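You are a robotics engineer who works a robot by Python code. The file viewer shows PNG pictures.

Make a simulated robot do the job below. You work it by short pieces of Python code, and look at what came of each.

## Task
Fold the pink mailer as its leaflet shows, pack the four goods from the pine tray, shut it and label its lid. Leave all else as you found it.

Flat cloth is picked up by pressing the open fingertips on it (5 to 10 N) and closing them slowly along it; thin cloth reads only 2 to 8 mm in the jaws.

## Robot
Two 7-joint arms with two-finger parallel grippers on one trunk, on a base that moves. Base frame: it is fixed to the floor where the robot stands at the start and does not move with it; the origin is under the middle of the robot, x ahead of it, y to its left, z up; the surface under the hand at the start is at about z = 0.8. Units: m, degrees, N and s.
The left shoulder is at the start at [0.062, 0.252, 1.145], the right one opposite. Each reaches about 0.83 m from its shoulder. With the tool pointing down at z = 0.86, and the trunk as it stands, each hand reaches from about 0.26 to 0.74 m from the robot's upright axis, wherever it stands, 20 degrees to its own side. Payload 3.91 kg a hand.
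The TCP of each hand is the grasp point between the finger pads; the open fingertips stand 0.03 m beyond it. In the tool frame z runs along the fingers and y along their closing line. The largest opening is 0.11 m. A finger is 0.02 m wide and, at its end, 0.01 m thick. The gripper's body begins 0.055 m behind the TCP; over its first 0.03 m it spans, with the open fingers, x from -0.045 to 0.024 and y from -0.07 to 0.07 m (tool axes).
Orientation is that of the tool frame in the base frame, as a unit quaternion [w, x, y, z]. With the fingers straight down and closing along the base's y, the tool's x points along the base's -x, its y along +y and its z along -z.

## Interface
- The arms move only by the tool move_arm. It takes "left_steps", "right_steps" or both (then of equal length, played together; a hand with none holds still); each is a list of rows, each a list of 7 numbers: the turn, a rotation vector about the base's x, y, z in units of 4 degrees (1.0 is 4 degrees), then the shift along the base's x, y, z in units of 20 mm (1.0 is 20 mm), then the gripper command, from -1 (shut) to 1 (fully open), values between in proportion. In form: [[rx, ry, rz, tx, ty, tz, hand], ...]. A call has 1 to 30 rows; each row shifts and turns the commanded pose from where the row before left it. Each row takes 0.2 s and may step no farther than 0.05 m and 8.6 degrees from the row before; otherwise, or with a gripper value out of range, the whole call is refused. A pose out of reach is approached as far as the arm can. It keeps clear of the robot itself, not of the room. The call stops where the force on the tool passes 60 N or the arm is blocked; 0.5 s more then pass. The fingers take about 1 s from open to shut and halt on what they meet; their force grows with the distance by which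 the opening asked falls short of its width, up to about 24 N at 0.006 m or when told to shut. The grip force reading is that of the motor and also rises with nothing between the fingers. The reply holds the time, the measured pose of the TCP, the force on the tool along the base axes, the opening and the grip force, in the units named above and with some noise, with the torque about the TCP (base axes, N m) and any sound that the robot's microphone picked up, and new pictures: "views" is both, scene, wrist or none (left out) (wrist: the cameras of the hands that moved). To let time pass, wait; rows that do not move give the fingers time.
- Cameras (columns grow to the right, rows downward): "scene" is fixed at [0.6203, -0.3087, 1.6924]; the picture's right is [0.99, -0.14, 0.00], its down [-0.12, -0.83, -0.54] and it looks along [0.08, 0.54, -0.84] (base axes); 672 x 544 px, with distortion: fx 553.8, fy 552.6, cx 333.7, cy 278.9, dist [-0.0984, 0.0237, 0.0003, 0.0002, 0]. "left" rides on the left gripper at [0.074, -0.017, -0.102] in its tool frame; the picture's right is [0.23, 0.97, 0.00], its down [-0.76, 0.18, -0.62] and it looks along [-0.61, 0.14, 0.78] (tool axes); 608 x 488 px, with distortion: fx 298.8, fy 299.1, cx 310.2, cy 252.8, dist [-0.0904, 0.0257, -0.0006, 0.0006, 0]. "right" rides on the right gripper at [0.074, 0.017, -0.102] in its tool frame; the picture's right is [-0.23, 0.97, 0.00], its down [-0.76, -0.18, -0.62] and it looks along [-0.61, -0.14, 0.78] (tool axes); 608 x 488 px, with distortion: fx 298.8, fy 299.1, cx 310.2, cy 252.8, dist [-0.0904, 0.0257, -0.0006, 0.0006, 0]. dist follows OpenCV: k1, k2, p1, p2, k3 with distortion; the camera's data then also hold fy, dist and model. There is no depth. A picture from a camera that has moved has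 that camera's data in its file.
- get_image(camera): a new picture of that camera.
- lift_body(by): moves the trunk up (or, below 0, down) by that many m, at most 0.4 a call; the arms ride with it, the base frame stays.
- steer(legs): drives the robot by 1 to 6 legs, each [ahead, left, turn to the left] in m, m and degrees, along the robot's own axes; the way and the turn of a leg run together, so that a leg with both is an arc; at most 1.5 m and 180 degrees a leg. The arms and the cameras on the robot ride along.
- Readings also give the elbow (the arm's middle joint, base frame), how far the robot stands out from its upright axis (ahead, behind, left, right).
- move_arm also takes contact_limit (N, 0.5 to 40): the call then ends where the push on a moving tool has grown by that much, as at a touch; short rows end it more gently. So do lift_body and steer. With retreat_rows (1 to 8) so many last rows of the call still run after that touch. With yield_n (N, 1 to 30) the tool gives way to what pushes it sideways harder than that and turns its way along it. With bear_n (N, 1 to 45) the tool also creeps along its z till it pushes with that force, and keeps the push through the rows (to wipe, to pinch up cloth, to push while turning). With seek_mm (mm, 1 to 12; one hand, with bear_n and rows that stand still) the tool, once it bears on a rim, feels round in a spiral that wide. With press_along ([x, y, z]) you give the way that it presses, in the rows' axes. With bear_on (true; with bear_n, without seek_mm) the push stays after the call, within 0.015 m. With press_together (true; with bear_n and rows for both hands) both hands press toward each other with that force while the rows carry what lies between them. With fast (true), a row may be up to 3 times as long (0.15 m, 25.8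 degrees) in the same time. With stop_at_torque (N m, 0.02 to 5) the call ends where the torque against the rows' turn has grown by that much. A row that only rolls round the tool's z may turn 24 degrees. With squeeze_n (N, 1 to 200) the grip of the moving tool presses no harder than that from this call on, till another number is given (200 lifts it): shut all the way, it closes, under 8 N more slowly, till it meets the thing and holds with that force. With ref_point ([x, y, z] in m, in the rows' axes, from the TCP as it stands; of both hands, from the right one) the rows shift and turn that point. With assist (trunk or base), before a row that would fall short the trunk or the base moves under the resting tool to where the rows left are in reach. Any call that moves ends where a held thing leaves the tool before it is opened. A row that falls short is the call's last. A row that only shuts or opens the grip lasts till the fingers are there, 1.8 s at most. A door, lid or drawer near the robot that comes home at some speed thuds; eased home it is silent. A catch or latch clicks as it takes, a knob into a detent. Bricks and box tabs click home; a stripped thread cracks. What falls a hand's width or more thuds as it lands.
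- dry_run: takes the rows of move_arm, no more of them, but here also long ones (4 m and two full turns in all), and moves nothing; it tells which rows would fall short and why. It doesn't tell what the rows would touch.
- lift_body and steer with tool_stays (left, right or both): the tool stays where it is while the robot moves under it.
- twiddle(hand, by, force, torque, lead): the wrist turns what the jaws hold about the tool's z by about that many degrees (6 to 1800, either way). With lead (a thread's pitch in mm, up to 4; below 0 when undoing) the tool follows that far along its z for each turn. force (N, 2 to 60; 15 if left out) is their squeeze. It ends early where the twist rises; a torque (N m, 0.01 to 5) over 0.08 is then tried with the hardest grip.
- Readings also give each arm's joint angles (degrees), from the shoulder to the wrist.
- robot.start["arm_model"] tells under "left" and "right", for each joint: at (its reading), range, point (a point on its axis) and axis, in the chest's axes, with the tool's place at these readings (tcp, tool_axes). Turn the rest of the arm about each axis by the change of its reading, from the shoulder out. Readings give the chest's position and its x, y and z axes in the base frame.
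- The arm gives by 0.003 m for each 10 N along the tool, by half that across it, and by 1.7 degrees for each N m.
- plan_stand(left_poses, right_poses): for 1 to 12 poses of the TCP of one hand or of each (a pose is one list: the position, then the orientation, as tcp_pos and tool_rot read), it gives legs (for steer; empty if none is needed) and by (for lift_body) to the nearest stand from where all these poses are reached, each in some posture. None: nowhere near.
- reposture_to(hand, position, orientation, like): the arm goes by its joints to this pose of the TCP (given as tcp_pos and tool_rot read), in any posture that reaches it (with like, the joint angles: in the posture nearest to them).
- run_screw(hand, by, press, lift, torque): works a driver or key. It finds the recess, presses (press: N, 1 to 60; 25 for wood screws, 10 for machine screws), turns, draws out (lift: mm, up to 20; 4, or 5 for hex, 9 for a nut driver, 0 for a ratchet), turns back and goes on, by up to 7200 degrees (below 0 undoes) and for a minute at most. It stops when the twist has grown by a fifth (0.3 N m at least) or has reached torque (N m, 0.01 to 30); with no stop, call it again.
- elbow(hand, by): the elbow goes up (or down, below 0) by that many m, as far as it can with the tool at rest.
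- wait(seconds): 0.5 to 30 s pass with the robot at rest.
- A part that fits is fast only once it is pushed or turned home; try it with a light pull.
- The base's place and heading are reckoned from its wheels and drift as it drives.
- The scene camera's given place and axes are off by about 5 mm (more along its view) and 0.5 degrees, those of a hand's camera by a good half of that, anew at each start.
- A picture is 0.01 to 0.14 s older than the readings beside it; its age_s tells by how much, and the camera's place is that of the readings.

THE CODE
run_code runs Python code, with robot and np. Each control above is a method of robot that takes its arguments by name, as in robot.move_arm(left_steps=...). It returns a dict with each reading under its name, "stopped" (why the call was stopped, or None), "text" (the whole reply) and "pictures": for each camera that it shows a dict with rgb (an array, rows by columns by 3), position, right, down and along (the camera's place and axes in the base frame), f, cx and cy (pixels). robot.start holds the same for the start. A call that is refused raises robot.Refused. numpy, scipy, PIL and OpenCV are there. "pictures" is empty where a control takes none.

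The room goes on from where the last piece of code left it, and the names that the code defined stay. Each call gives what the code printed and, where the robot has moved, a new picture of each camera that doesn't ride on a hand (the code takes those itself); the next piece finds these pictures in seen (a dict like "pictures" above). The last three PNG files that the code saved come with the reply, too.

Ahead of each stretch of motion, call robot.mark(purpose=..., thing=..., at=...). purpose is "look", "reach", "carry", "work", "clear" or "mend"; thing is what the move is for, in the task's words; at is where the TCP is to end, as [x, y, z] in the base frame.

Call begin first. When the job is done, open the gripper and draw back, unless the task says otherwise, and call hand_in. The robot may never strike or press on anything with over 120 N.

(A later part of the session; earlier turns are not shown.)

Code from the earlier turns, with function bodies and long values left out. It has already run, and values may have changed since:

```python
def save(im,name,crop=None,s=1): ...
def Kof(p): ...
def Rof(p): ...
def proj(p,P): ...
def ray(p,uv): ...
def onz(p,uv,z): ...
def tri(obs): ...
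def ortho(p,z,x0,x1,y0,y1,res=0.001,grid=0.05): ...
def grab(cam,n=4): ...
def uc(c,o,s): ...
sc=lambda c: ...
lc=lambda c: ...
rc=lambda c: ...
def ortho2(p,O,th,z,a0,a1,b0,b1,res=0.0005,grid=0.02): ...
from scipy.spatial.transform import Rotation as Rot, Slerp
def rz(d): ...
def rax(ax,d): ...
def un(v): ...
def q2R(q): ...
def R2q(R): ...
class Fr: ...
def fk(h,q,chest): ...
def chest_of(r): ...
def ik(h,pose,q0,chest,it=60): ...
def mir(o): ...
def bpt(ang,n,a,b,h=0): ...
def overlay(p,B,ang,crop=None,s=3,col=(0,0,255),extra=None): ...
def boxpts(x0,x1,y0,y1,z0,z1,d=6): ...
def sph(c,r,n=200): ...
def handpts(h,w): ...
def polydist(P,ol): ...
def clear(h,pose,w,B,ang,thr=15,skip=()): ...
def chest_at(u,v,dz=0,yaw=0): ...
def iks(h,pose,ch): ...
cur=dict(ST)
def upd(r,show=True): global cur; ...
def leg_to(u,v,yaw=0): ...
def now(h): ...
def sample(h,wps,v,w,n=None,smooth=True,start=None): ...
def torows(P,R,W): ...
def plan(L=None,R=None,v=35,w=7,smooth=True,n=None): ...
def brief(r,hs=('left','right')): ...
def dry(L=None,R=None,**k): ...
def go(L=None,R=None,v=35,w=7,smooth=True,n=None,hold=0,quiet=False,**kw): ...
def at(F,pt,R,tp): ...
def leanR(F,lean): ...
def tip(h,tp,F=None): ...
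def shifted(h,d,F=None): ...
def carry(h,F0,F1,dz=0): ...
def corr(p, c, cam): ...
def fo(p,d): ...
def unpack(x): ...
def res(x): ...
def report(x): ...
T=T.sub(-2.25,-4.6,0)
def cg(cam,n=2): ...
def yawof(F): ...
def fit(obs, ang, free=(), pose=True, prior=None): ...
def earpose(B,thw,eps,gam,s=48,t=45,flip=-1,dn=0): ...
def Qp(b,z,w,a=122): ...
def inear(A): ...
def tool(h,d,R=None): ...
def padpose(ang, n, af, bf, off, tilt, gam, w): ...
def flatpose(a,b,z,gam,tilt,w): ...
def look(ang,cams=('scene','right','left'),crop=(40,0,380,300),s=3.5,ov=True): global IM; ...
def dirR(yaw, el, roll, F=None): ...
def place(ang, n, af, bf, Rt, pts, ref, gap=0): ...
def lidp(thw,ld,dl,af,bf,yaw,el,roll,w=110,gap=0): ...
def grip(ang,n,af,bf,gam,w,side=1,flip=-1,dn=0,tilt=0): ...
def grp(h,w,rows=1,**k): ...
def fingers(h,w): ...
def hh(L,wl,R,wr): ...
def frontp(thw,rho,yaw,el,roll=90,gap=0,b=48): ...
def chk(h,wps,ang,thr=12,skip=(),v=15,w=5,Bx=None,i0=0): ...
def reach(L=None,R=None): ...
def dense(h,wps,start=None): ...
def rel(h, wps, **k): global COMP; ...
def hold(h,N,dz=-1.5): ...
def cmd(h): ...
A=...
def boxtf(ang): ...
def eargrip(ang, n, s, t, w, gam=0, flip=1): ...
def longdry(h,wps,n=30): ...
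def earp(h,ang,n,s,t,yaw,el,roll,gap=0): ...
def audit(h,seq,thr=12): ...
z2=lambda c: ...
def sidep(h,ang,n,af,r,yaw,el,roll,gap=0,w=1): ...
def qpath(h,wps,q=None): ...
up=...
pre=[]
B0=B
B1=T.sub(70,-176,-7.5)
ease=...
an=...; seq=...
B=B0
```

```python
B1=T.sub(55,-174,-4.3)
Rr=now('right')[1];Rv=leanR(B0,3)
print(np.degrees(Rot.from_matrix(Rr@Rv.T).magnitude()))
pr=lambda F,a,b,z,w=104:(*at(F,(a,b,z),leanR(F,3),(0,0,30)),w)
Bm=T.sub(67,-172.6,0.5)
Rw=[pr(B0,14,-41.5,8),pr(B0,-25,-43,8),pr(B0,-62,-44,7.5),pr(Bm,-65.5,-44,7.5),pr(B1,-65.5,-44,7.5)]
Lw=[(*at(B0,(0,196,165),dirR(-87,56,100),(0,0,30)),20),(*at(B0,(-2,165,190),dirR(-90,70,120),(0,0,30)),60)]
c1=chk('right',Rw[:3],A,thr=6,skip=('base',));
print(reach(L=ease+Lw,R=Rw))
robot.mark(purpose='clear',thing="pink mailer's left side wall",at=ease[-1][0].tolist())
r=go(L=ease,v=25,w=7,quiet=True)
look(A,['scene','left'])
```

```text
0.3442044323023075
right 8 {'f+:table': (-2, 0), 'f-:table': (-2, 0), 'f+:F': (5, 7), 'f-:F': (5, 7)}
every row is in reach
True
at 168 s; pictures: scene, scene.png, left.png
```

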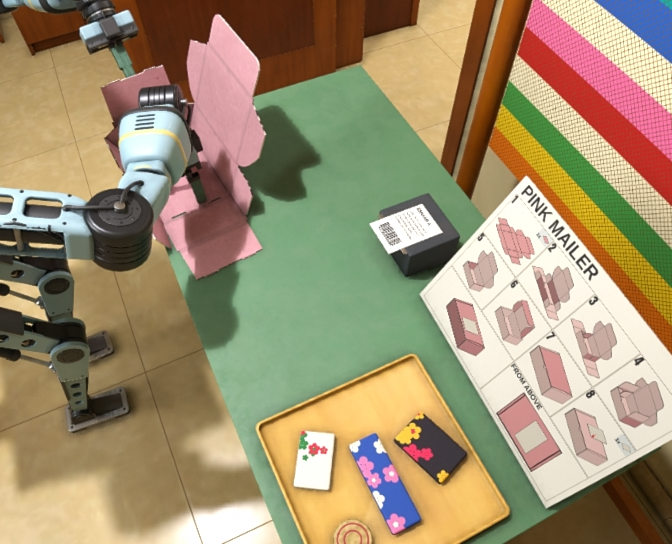

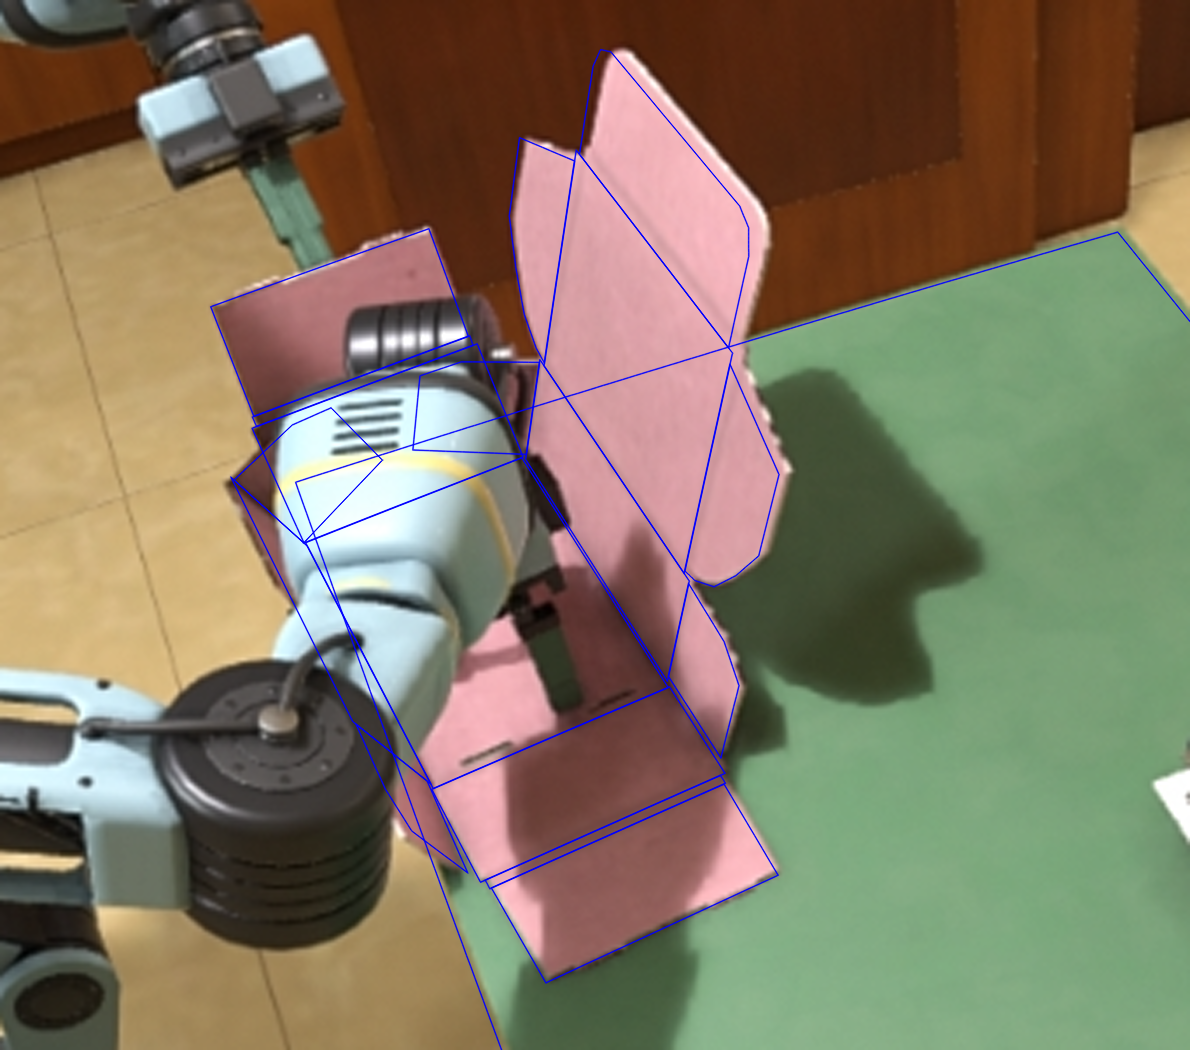

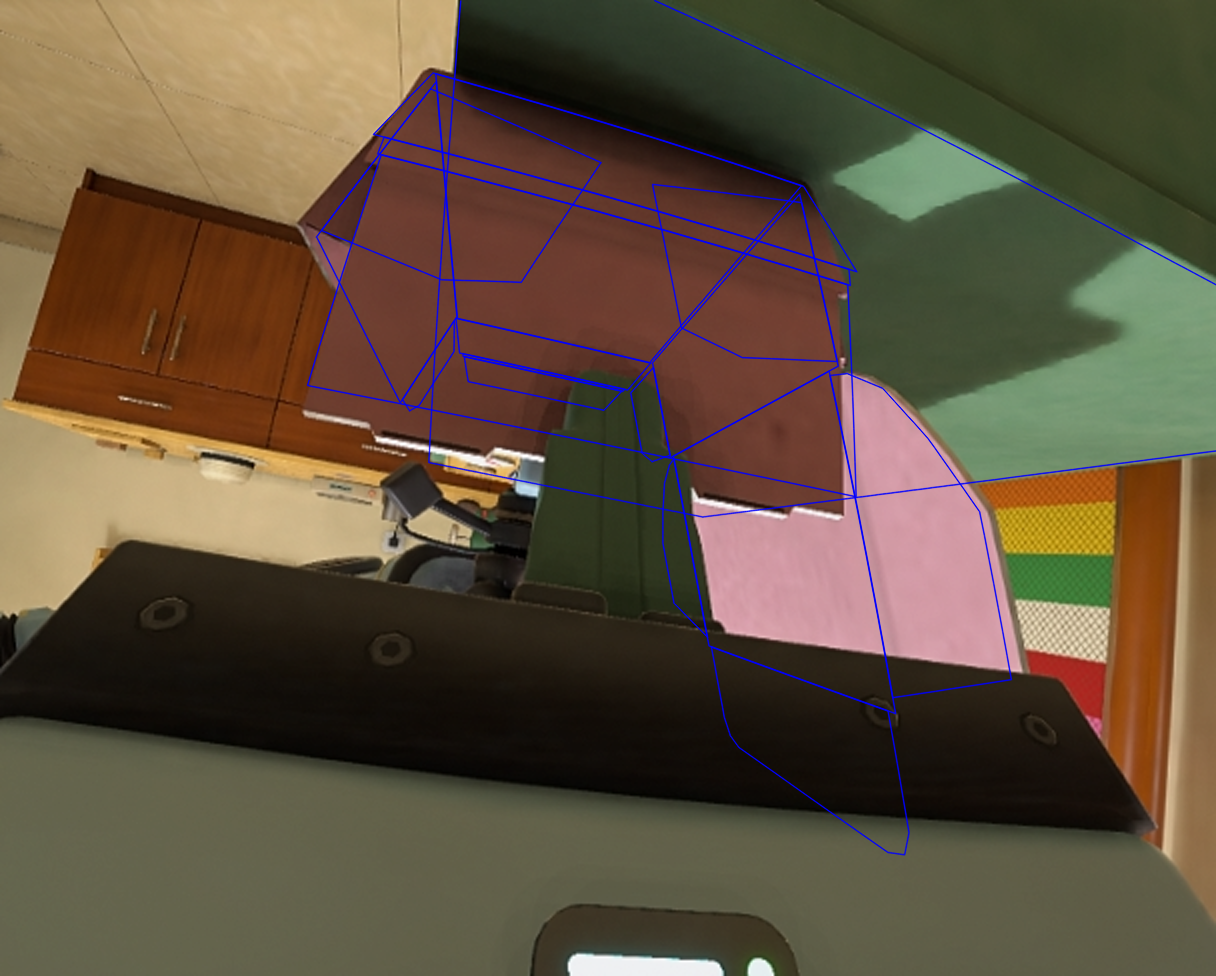

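```python
A.update(B=68.7,F=68)
robot.mark(purpose='work',thing="pink mailer, turned so its right side wall overhangs",at=Rw[-1][0].tolist())
r=go(L=Lw,R=Rw,v=11,w=5)
B=B1
look(A,['scene','left','right'])
```

```text
t=172.7 stop=None
 l T[ 61.1   4.4 218.6] B[ -1.9 176.5 218.6] F[0.2 0.  0.2] Tq[ 0.01 -0.02 -0.01] w=59.8 g=0.0 q=[ 97  39 -57 113  90 -96 -45]
 r T[ -16.5 -214.4   35.3] B[-99.4 -34.2  35.3] F[0.4 0.4 0.5] Tq[ 0.01 -0.    0.04] w=103.8 g=0.1 q=[ 92  30 -87 119  66 -92  92]
 left joints allow a turn about the tool's z of: [120.0, -220.0]
 right joints allow a turn about the tool's z of: [90.0, -270.0]
at 173 s; pictures: scene, scene.png, left.png, right.png
```

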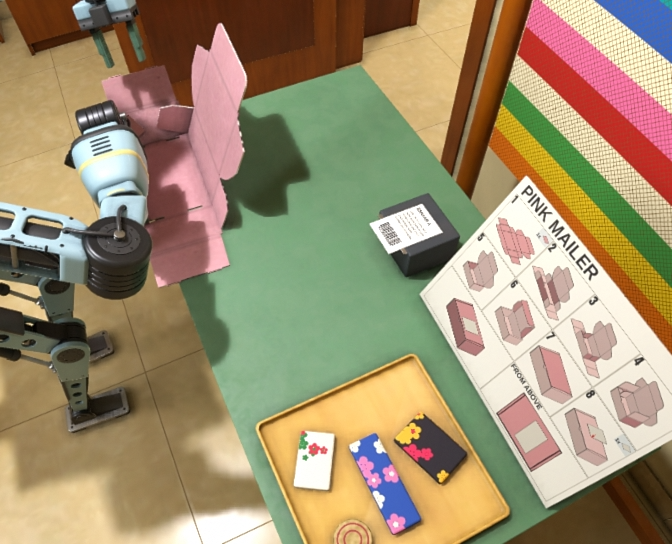

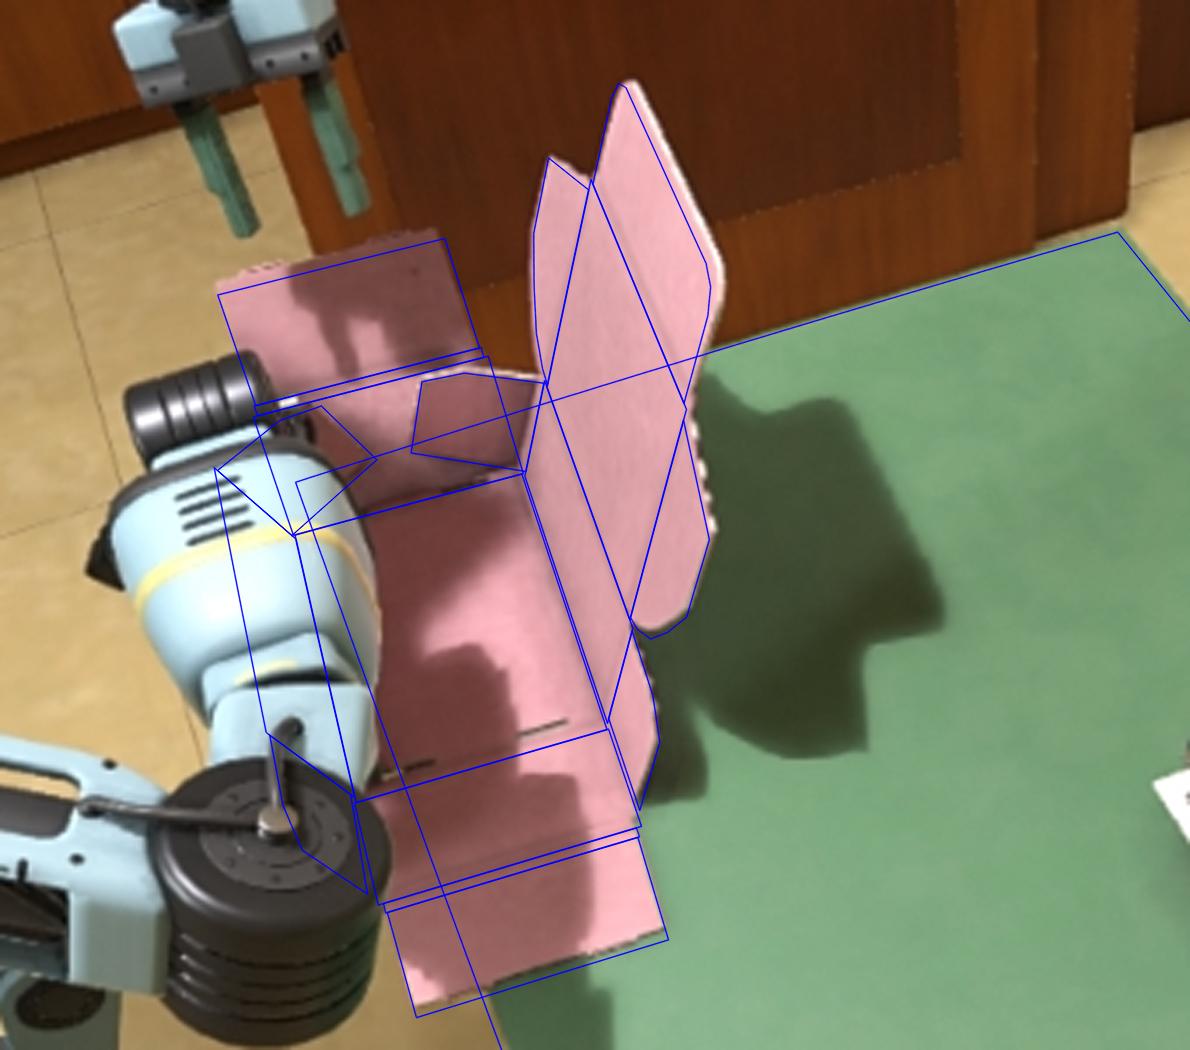

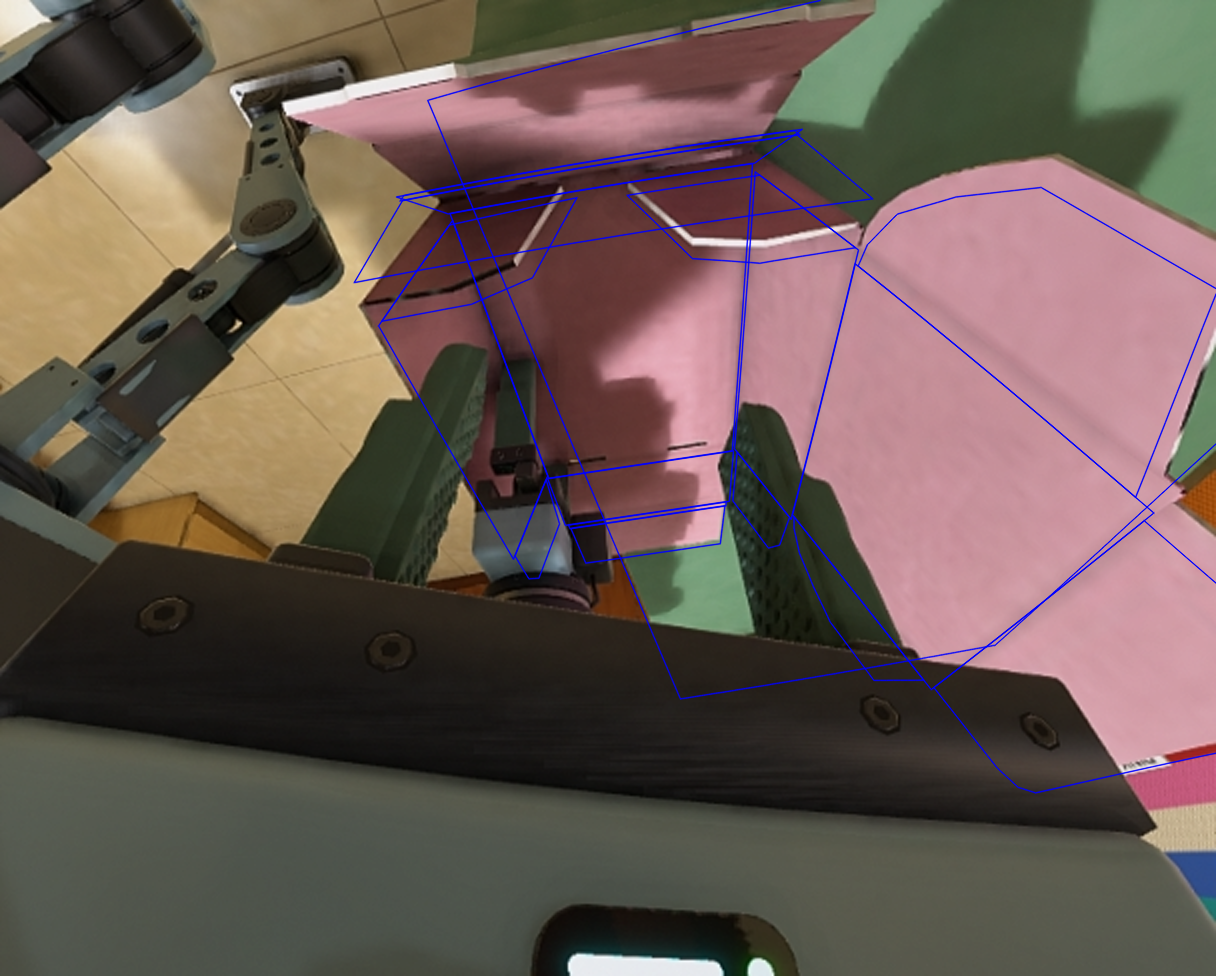

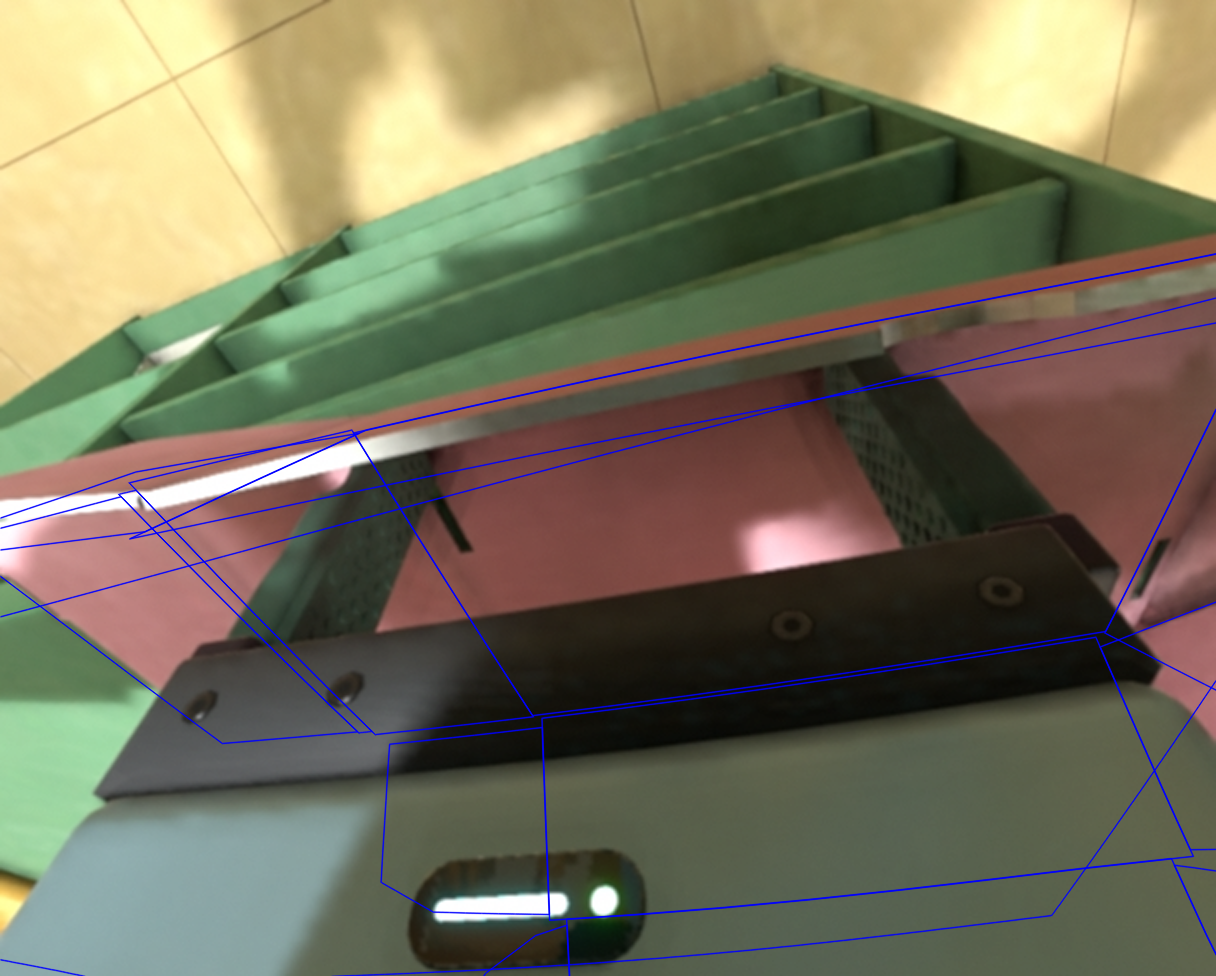

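```python
obs=[('scene','iR',(-70.6,-276.6),(415,1006)),('scene','iR',(70.6,-276.6),(667,930)),('scene','iL',(-70.6,276.6),(214,283)),('scene','iL',(70.6,276.6),(441,229)),
('scene','lid',(152,-106.9),(636,621)),('scene','lid',(299.2,-106.9),(693,406)),('scene','dL',(270.8,175.6),(552,155)),
('scene','base',(55.5,-111.3),(567,721)),('scene','base',(25,-111.3),(518,734)),('scene','base',(-25,-111.3),(435,763)),
('left','iL',(-70.6,276.6,0),(285,108)),('left','iL',(70.6,276.6,0),(873,5)),('left','oL',(-76.5,195.2,1.5),(373,146)),('left','oL',(76.5,195.2,1.5),(802,75)),
('left','F',(-153,113.8,0),(363,304)),('left','eFL',(-135.1,187.2,0),(516,264)),('left','eBL',(135.1,187.2,0),(694,241)),('left','B',(152,113.8,0),(861,227)),
('left','base',(55.5,-111.3),(706,443)),('left','base',(-25,-111.3),(606,459)),
('right','base',(55.5,-111.3),(466,552)),('right','base',(55.5,111.3),(1138,596)),('right','base',(25,111.3),(1163,541))]
B2,A2=fit(obs,A,('F','eFL','B','eBL','lid','oL','tL'))
B=B2;A.update({k:round(float(v),1) for k,v in A2.items()})
print(A,T.inv(B.p(-70.6,-276.6,0)))
look(A,['scene','left','right'])
```

```text
pose [  54.1 -166.    -4.1] {'F': np.float64(66.4), 'eFL': np.float64(76.0), 'B': np.float64(66.7), 'eBL': np.float64(77.8), 'lid': np.float64(-0.4), 'oL': np.float64(44.9), 'tL': np.float64(14.9)} res [-1.4 -0.5 -1.7 -1.3  0.5 -0.6 -2.2 -1.1 -4.1 -4.5  0.1 -2.3  0.  -1.3 -0.5 -0.3 -0.9  0.3 -0.7 -1.8 -0.8  0.8  0.7 -0.3  1.   0.3 -2.9 -0.9 -0.4  4.3  0.2
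 -0.1  0.4  0.1  0.7  1.9  0.3  1.2 -0.2  0.7 40.4 66.4 -4.1  0.8 -1.6 -0.7]
{'B': 66.7, 'lid': -0.4, 'dL': 4.0, 'eBL': 77.8, 'eFL': 76.0, 'F': 66.4, 'eFR': -3.0, 'oL': 44.9, 'tL': 14.9, 'eBR': 0.0} [ -36.158 -436.804    0.   ]
at 173 s; pictures: scene.png, left.png, right.png
```

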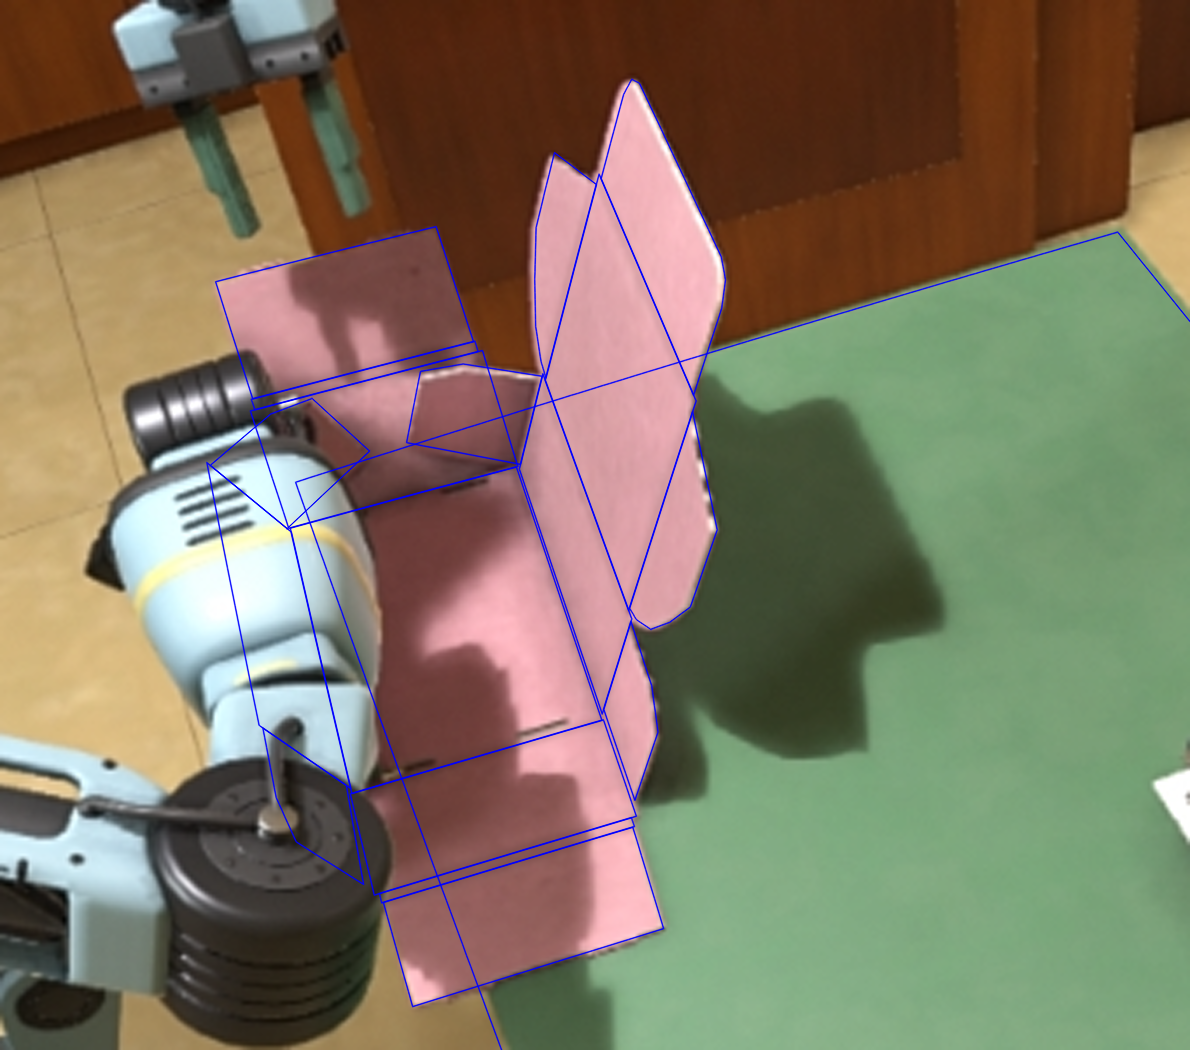

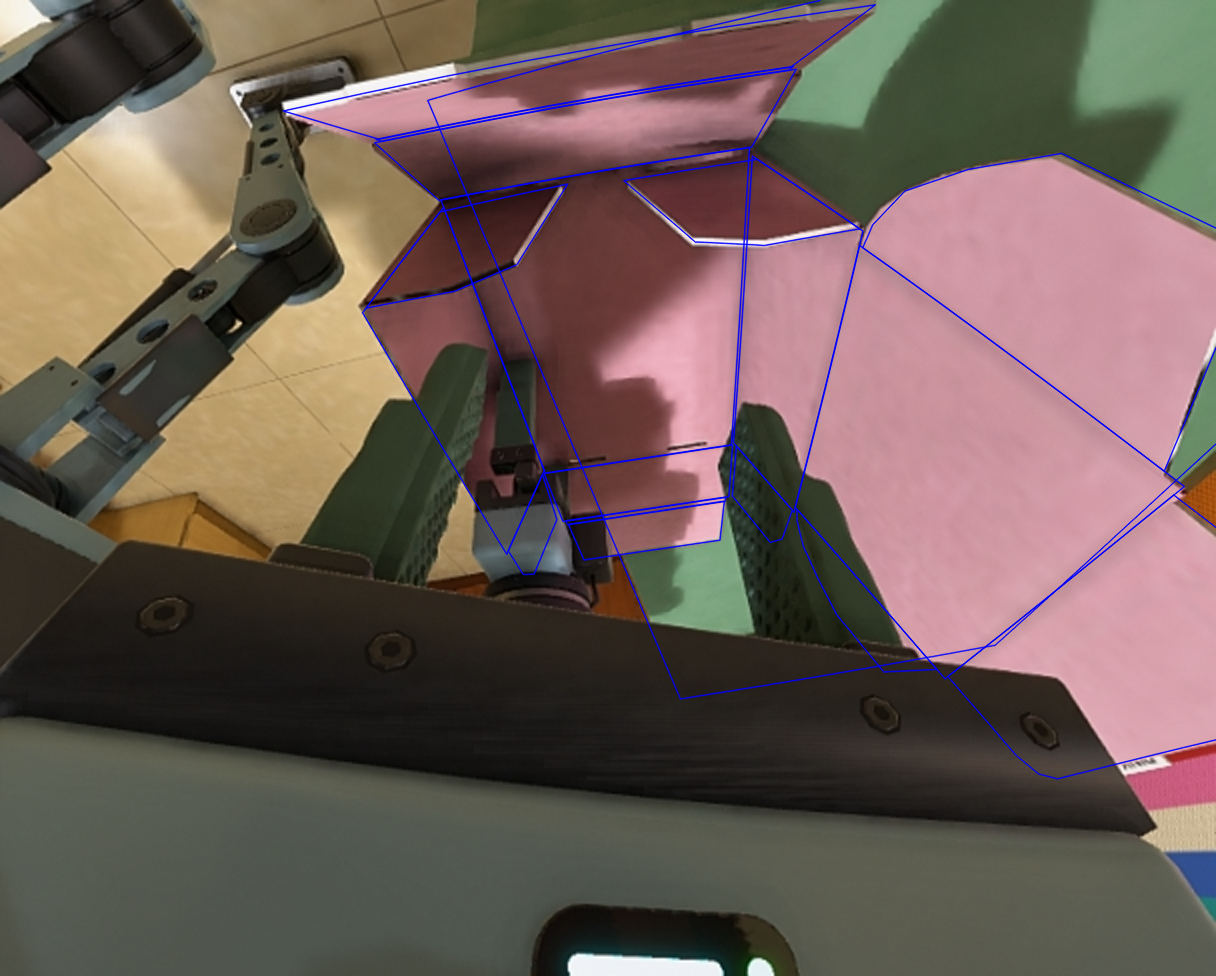

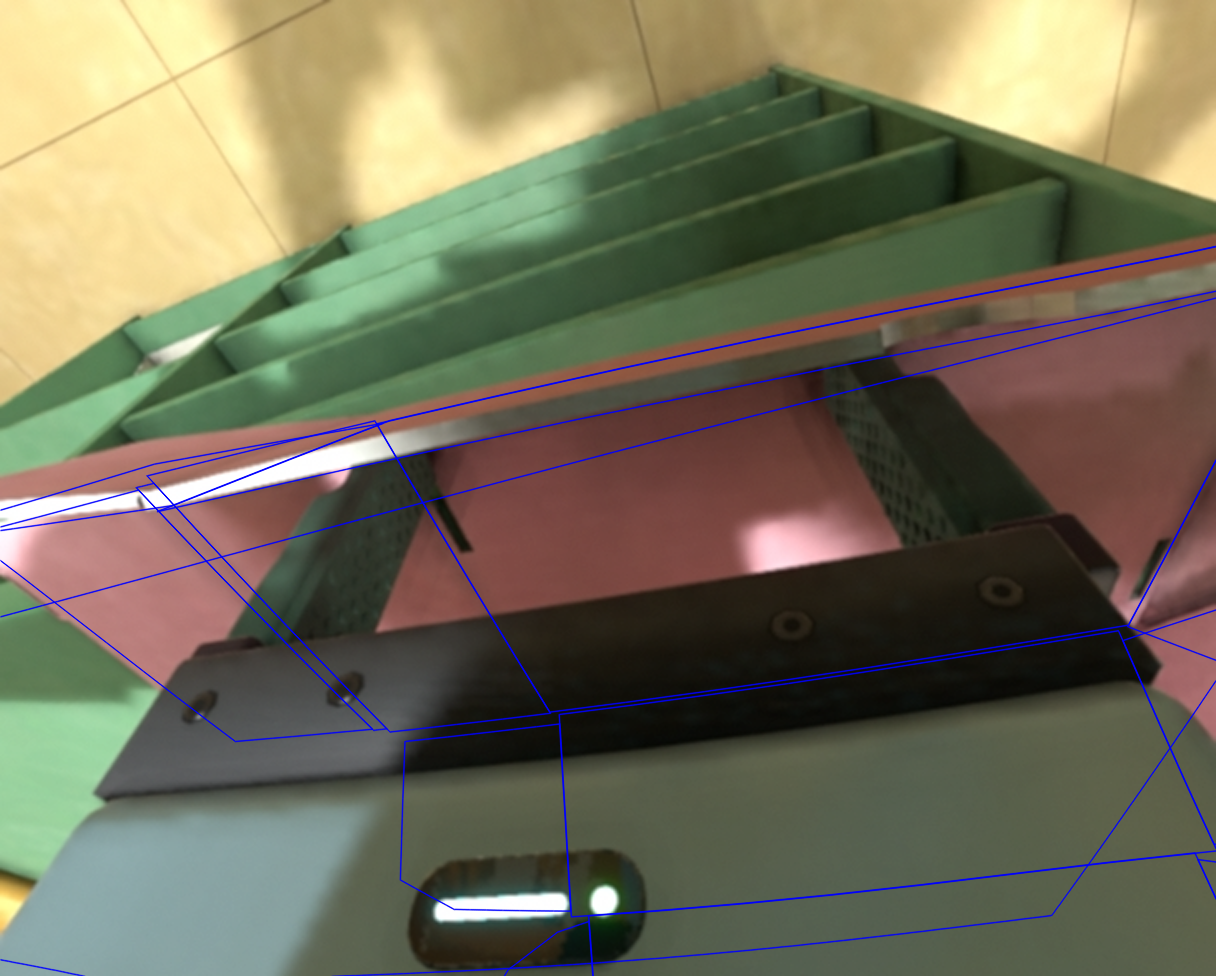

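```python
def both(L,R,v=35,w=7,n=None):
    S,rows=plan(L,R,v,w,True,n);d=[]
    for i in range(len(rows['left'])):
        pl=(S['left'][0][i+1],S['left'][1][i+1].as_matrix());prr=(S['right'][0][i+1],S['right'][1][i+1].as_matrix())
        d.append(hh(pl,S['left'][2][i],prr,S['right'][2][i]))
    print('hh',d);return min(d)
tp=lambda pt,R,w,F=None:(*at(F or B,pt,R,(0,0,30)),w)
eF=[earp('right',{**A,'eFR':e},'eFR',s,50,yaw,45,180,gap) for e,s,yaw,gap in ((-3,26,76,6),(25,23,80,0),(50,20,84,0),(75,19,89,0),(100,19,94,0),(125,19,100,0),(142,19,104,0),(160,19,108,0))]
Rw=[tp((-52,-80,22),dirR(90,82,180),70),tp((-48,-160,30),dirR(86,62,180),20),tp((-66,-208,28),dirR(80,49,180),1),tp((-110,-204,24),dirR(76,45,180),1),eF[0]]
Rh=leanR(B,3)
Lw=[tp((0,135,178),dirR(-90,80,105),80),tp((8,70,150),dirR(-90,86,65) ,100),tp((15,44,85),Rh,104),tp((16,42,6),Rh,104)]
print([round(np.degrees(Rot.from_matrix(w[1]@Rh.T).magnitude())) for w in [now('left')]+Lw])
print((B.R.T@now('left')[1]).round(2),(B.R.T@Rh).round(2))
```

```text
[111, 105, 65, 0, 0]
[[ 0.36  0.93  0.05]
 [ 0.89 -0.32 -0.34]
 [-0.3   0.17 -0.94]] [[-1.   -0.    0.05]
 [ 0.    1.   -0.  ]
 [-0.05  0.   -1.  ]]
at 173 s; pictures: none, as the robot has not moved
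```

```python
Rh=dirR(-90,89.9,90)
print((B.R.T@Rh).round(2))
Lw=[tp((2,140,170),dirR(-90,77,108),70),tp((8,75,135),dirR(-90,85,96),80),tp((12,36,80),Rh,80),tp((12,32,7),Rh,80)]
c1=chk('left',Lw,A,thr=12,skip=('base',));c2=chk('right',Rw,A,thr=10,skip=('base',))
d=both(Lw,Rw,28,7);print(reach(L=Lw,R=Rw))
seq=[(po,{**A,'eFR':e},('eFR',)) for po,e in zip(eF,(-3,25,50,75,100,125,142,160))]
for po,an,sk in seq: print({k:v for k,v in clear('right',po,1,B,an,12).items() if not(k[0]=='f' and k.split(':')[1] in sk)},hh(Lw[-1],80,po,1))
print(longdry('right',Rw+eF[1:]))
```

```text
[[-0.  1.  0.]
 [ 1.  0. -0.]
 [-0. -0. -1.]]
left 21 {'f+:table': (7, 20), 'f-:table': (7, 20)}
right 23 {'f+:table': (9, 0), 'f+:F': (5, 0), 'f-:F': (4, 0), 'f-:eFR': (4, 0), 'f-:oR': (5, 0), 'f+:eFR': (7, 22)}
hh [161, 162, 170, 181, 191, 199, 209, 223, 228, 232, 224, 202, 188]
every row is in reach
True
{} 188
{} 170
{} 153
{} 130
{} 107
{} 90
{} 84
{} 73
every row is in reach
at 173 s; pictures: scene
```

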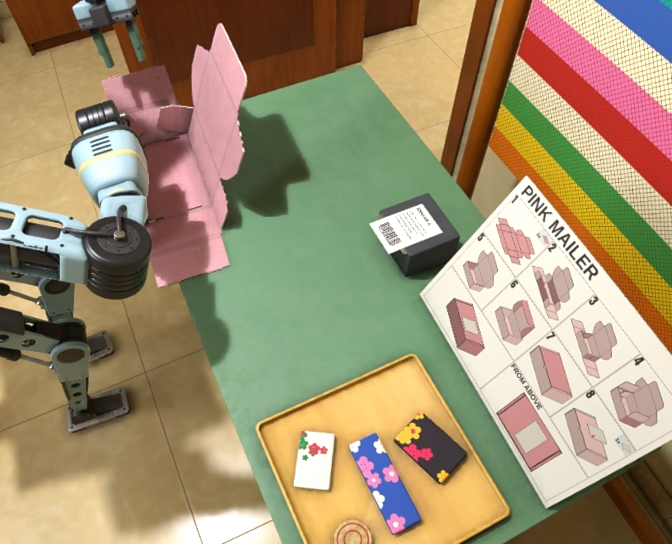

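```python
robot.mark(purpose='reach',thing="pink mailer's base and right front ear",at=Lw[-1][0].tolist())
r=go(L=Lw,R=Rw,v=22,w=6)
robot.mark(purpose='work',thing="pink mailer's base, held down",at=tp((12,32,3),Rh,80)[0].tolist())
r=hold('left',24,-3.5);brief(r)
look(A,['scene','left','right'])
```

```text
t=176.4 stop=None
 l T[  68.  -135.6   36. ] B[11.8 31.3 36. ] F[ 0.1 -0.2  0.6] Tq[0.05 0.02 0.  ] w=79.9 g=0.1 q=[ 95  11 -84  89  69 -91 -17]
 r T[ -80.2 -340.    34.3] B[-121.4 -183.2   34.3] F[-0.8 -0.1 -0.4] Tq[0.02 0.01 0.01] w=0.0 g=18.9 q=[ 65  80 -77 136  74 -28  66]
 left joints allow a turn about the tool's z of: [150.0, -200.0]
 right joints allow a turn about the tool's z of: [100.0, -240.0]
t=177.2 stop=None
 l T[  67.3 -136.2   32.9] B[11.1 30.7 32.9] F[-2.4  4.8 25.6] Tq[0.15 0.42 0.04] w=79.9 g=0.0 q=[ 94  10 -84  88  69 -91 -18]
 r T[ -80.8 -339.5   34.6] B[-122.  -182.7   34.6] F[1.  1.1 0.1] Tq[ 0.01 -0.    0.04] w=0.0 g=19.3 q=[ 65  80 -77 136  74 -28  66]
 left joints allow a turn about the tool's z of: [150.0, -210.0]
at 177 s; pictures: scene, scene.png, left.png, right.png
```

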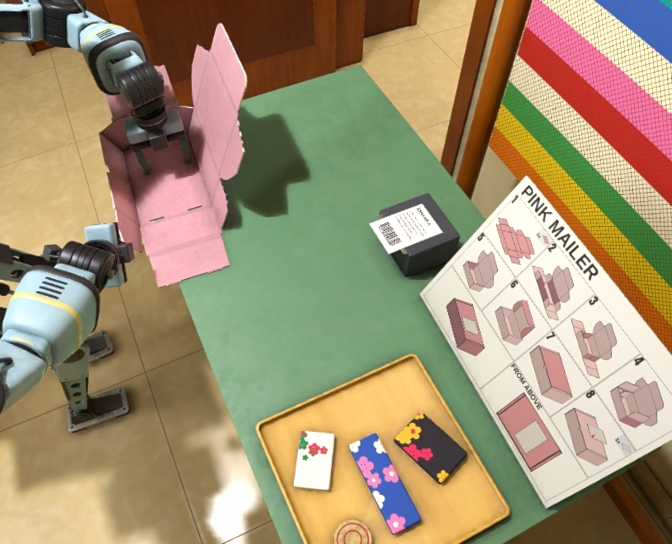

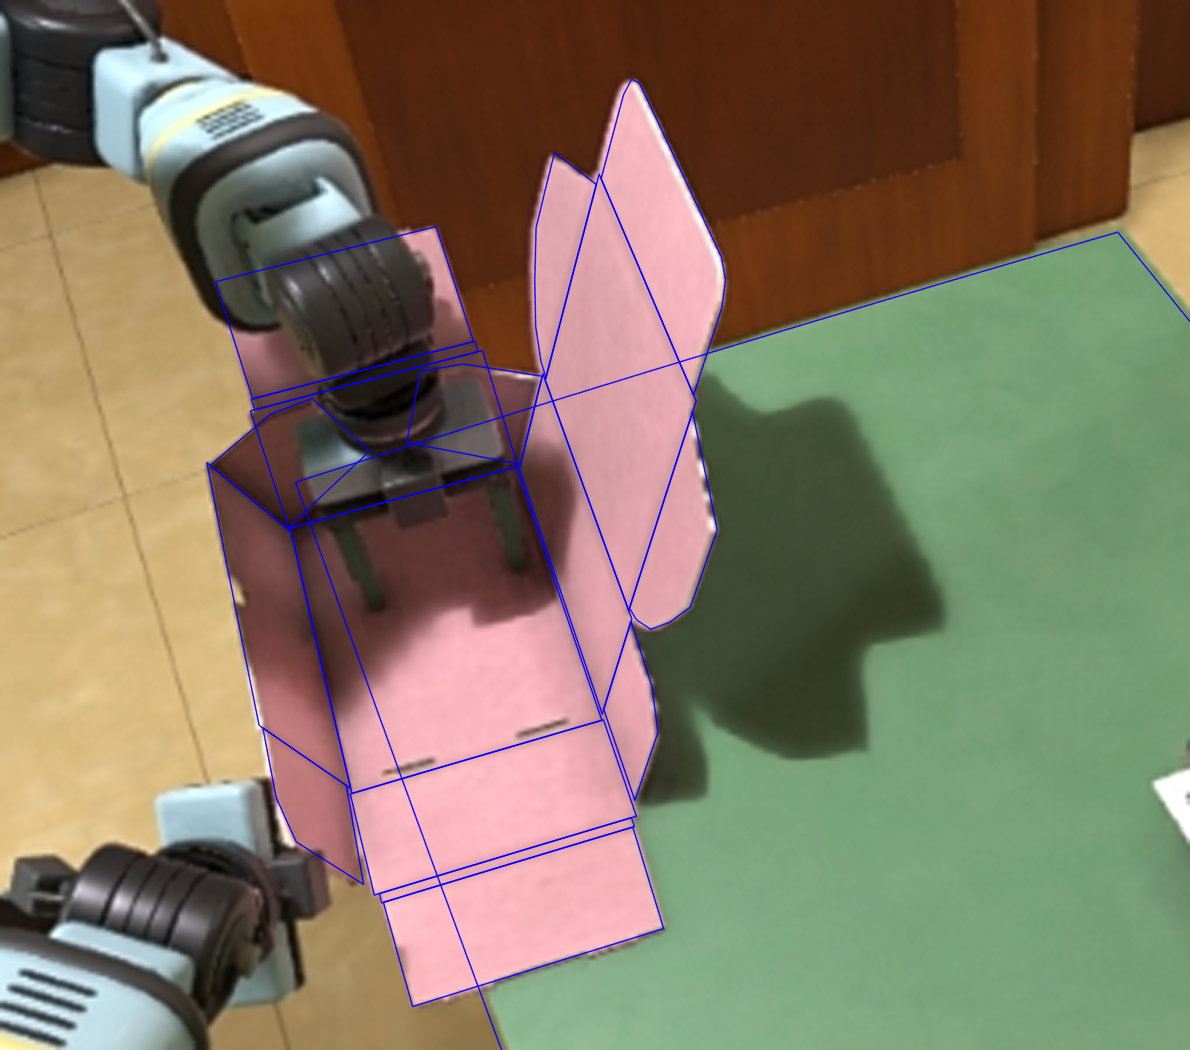

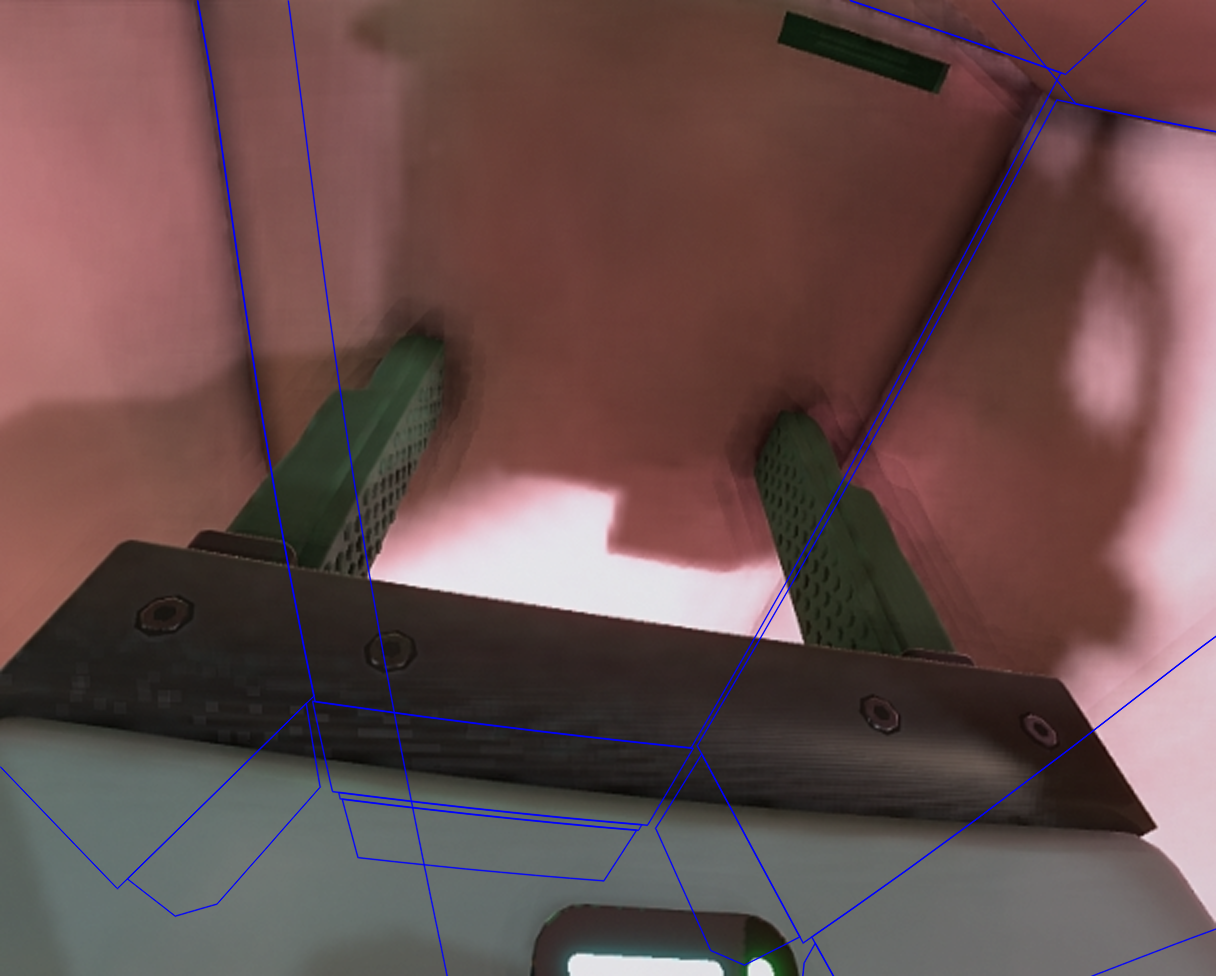

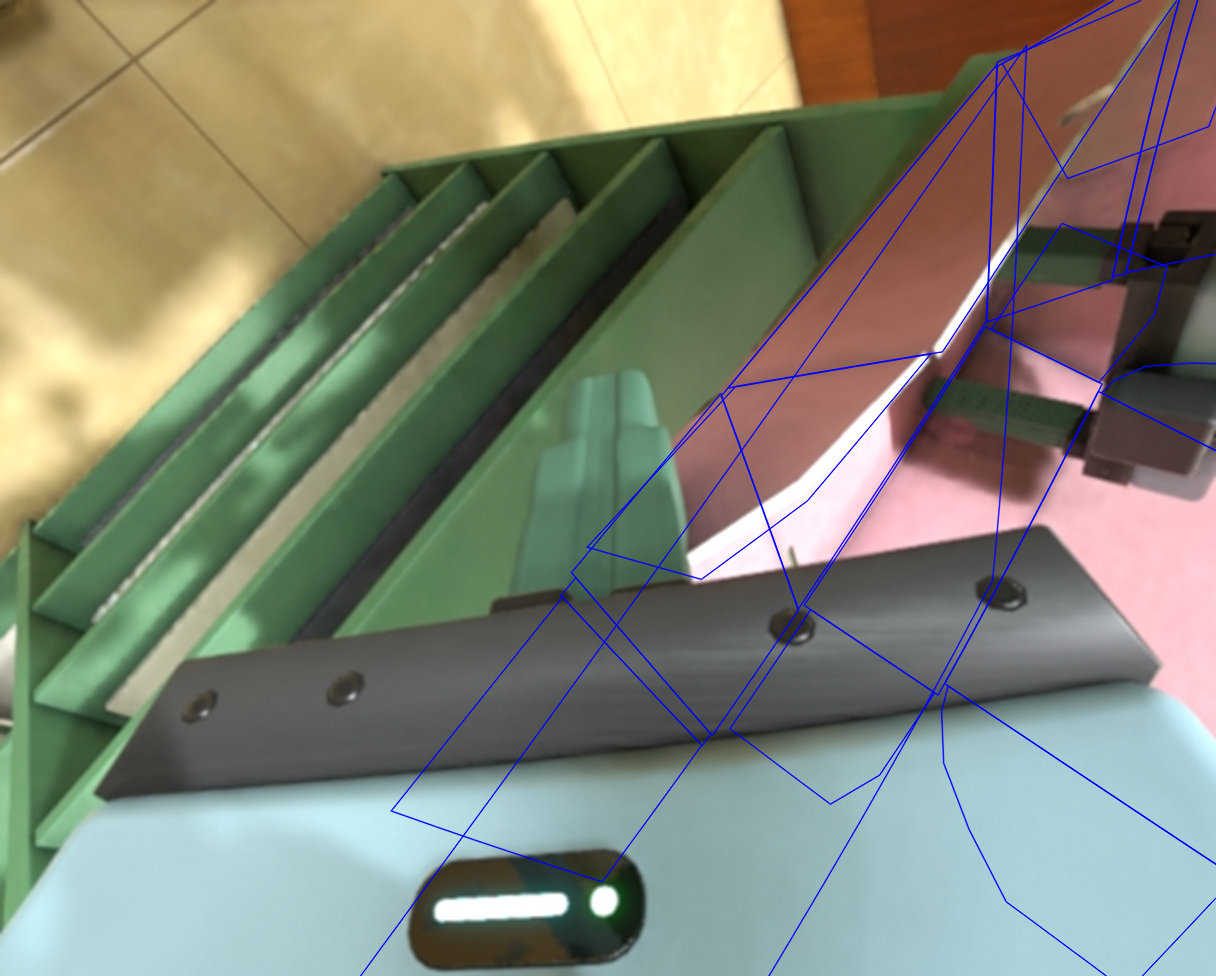

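```python
robot.mark(purpose='work',thing="pink mailer's right front ear",at=eF[-1][0].tolist())
r=go(R=eF[1:],v=14,w=7)
look({**A,'eFR':160},['right']);save(overlay(IM['right'],B,{**A,'eFR':160},None,2),'a.png')
bk=[earp('right',{**A,'eFR':e},'eFR',s,50,yaw,45,180,gap) for e,s,yaw,gap in ((125,20,100,0),(95,22,95,0),(70,24,93,3))]
eB=[earp('right',{**A,'eBR':e},'eBR',s,50,yaw,45,180,gap) for e,s,yaw,gap in ((0,28,104,6),(25,24,101,0),(50,20,98,0),(75,19,93,0),(100,19,88,0),(125,19,82,0),(142,19,77,0),(160,19,72,0))]
tr=[tp((10,-188,36),dirR(96,45,180),1),tp((75,-206,30),dirR(101,45,180),1),tp((115,-201,24),dirR(104,45,180),1),eB[0]]
A['eFR']=77
c=chk('right',bk+tr,A,thr=10,skip=('eFR',))
ok=not r['stopped'] and all(v[0]>=4 for v in c.values()) and reach(R=bk+tr+eB[1:])
if ok:
    robot.mark(purpose='reach',thing="pink mailer's right back ear",at=eB[0][0].tolist())
    r=go(R=bk+tr,v=26,w=7)
    look(A,['scene','right'])
```

```text
t=181.3 stop=None
 l T[  67.4 -136.3   32.9] B[11.2 30.5 32.9] F[-1.8  3.7 23.6] Tq[ 0.1   0.34 -0.01] w=79.9 g=0.1 q=[ 95  10 -84  88  69 -91 -18]
 r T[  -3.9 -252.3   49.4] B[-51.6 -90.3  49.4] F[ 1.  -0.7  0.7] Tq[-0.   -0.02 -0.01] w=0.0 g=19.0 q=[ 80  53 -75 112 103 -57  31]
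 right joints allow a turn about the tool's z of: [140.0, -200.0]
right 25 {'f+:eBR': (8, 24), 'f-:table': (10, 24), 'body:dR': (10, 24)}
every row is in reach
t=184.8 stop=None
 l T[  67.4 -136.3   32.9] B[11.2 30.5 32.9] F[-1.3  5.2 22.1] Tq[ 0.14  0.37 -0.03] w=79.9 g=0.0 q=[ 95  10 -84  88  69 -91 -18]
 r T[ 159.8 -357.1   38. ] B[ 119.1 -183.1   38. ] F[ 0.5 -0.2  0.9] Tq[ 0.01 -0.   -0.01] w=0.0 g=18.7 q=[ 86  42 -69  68 115 -76   4]
 right joints allow a turn about the tool's z of: [190.0, -180.0]
at 185 s; pictures: scene, a.png, scene.png, right.png
```

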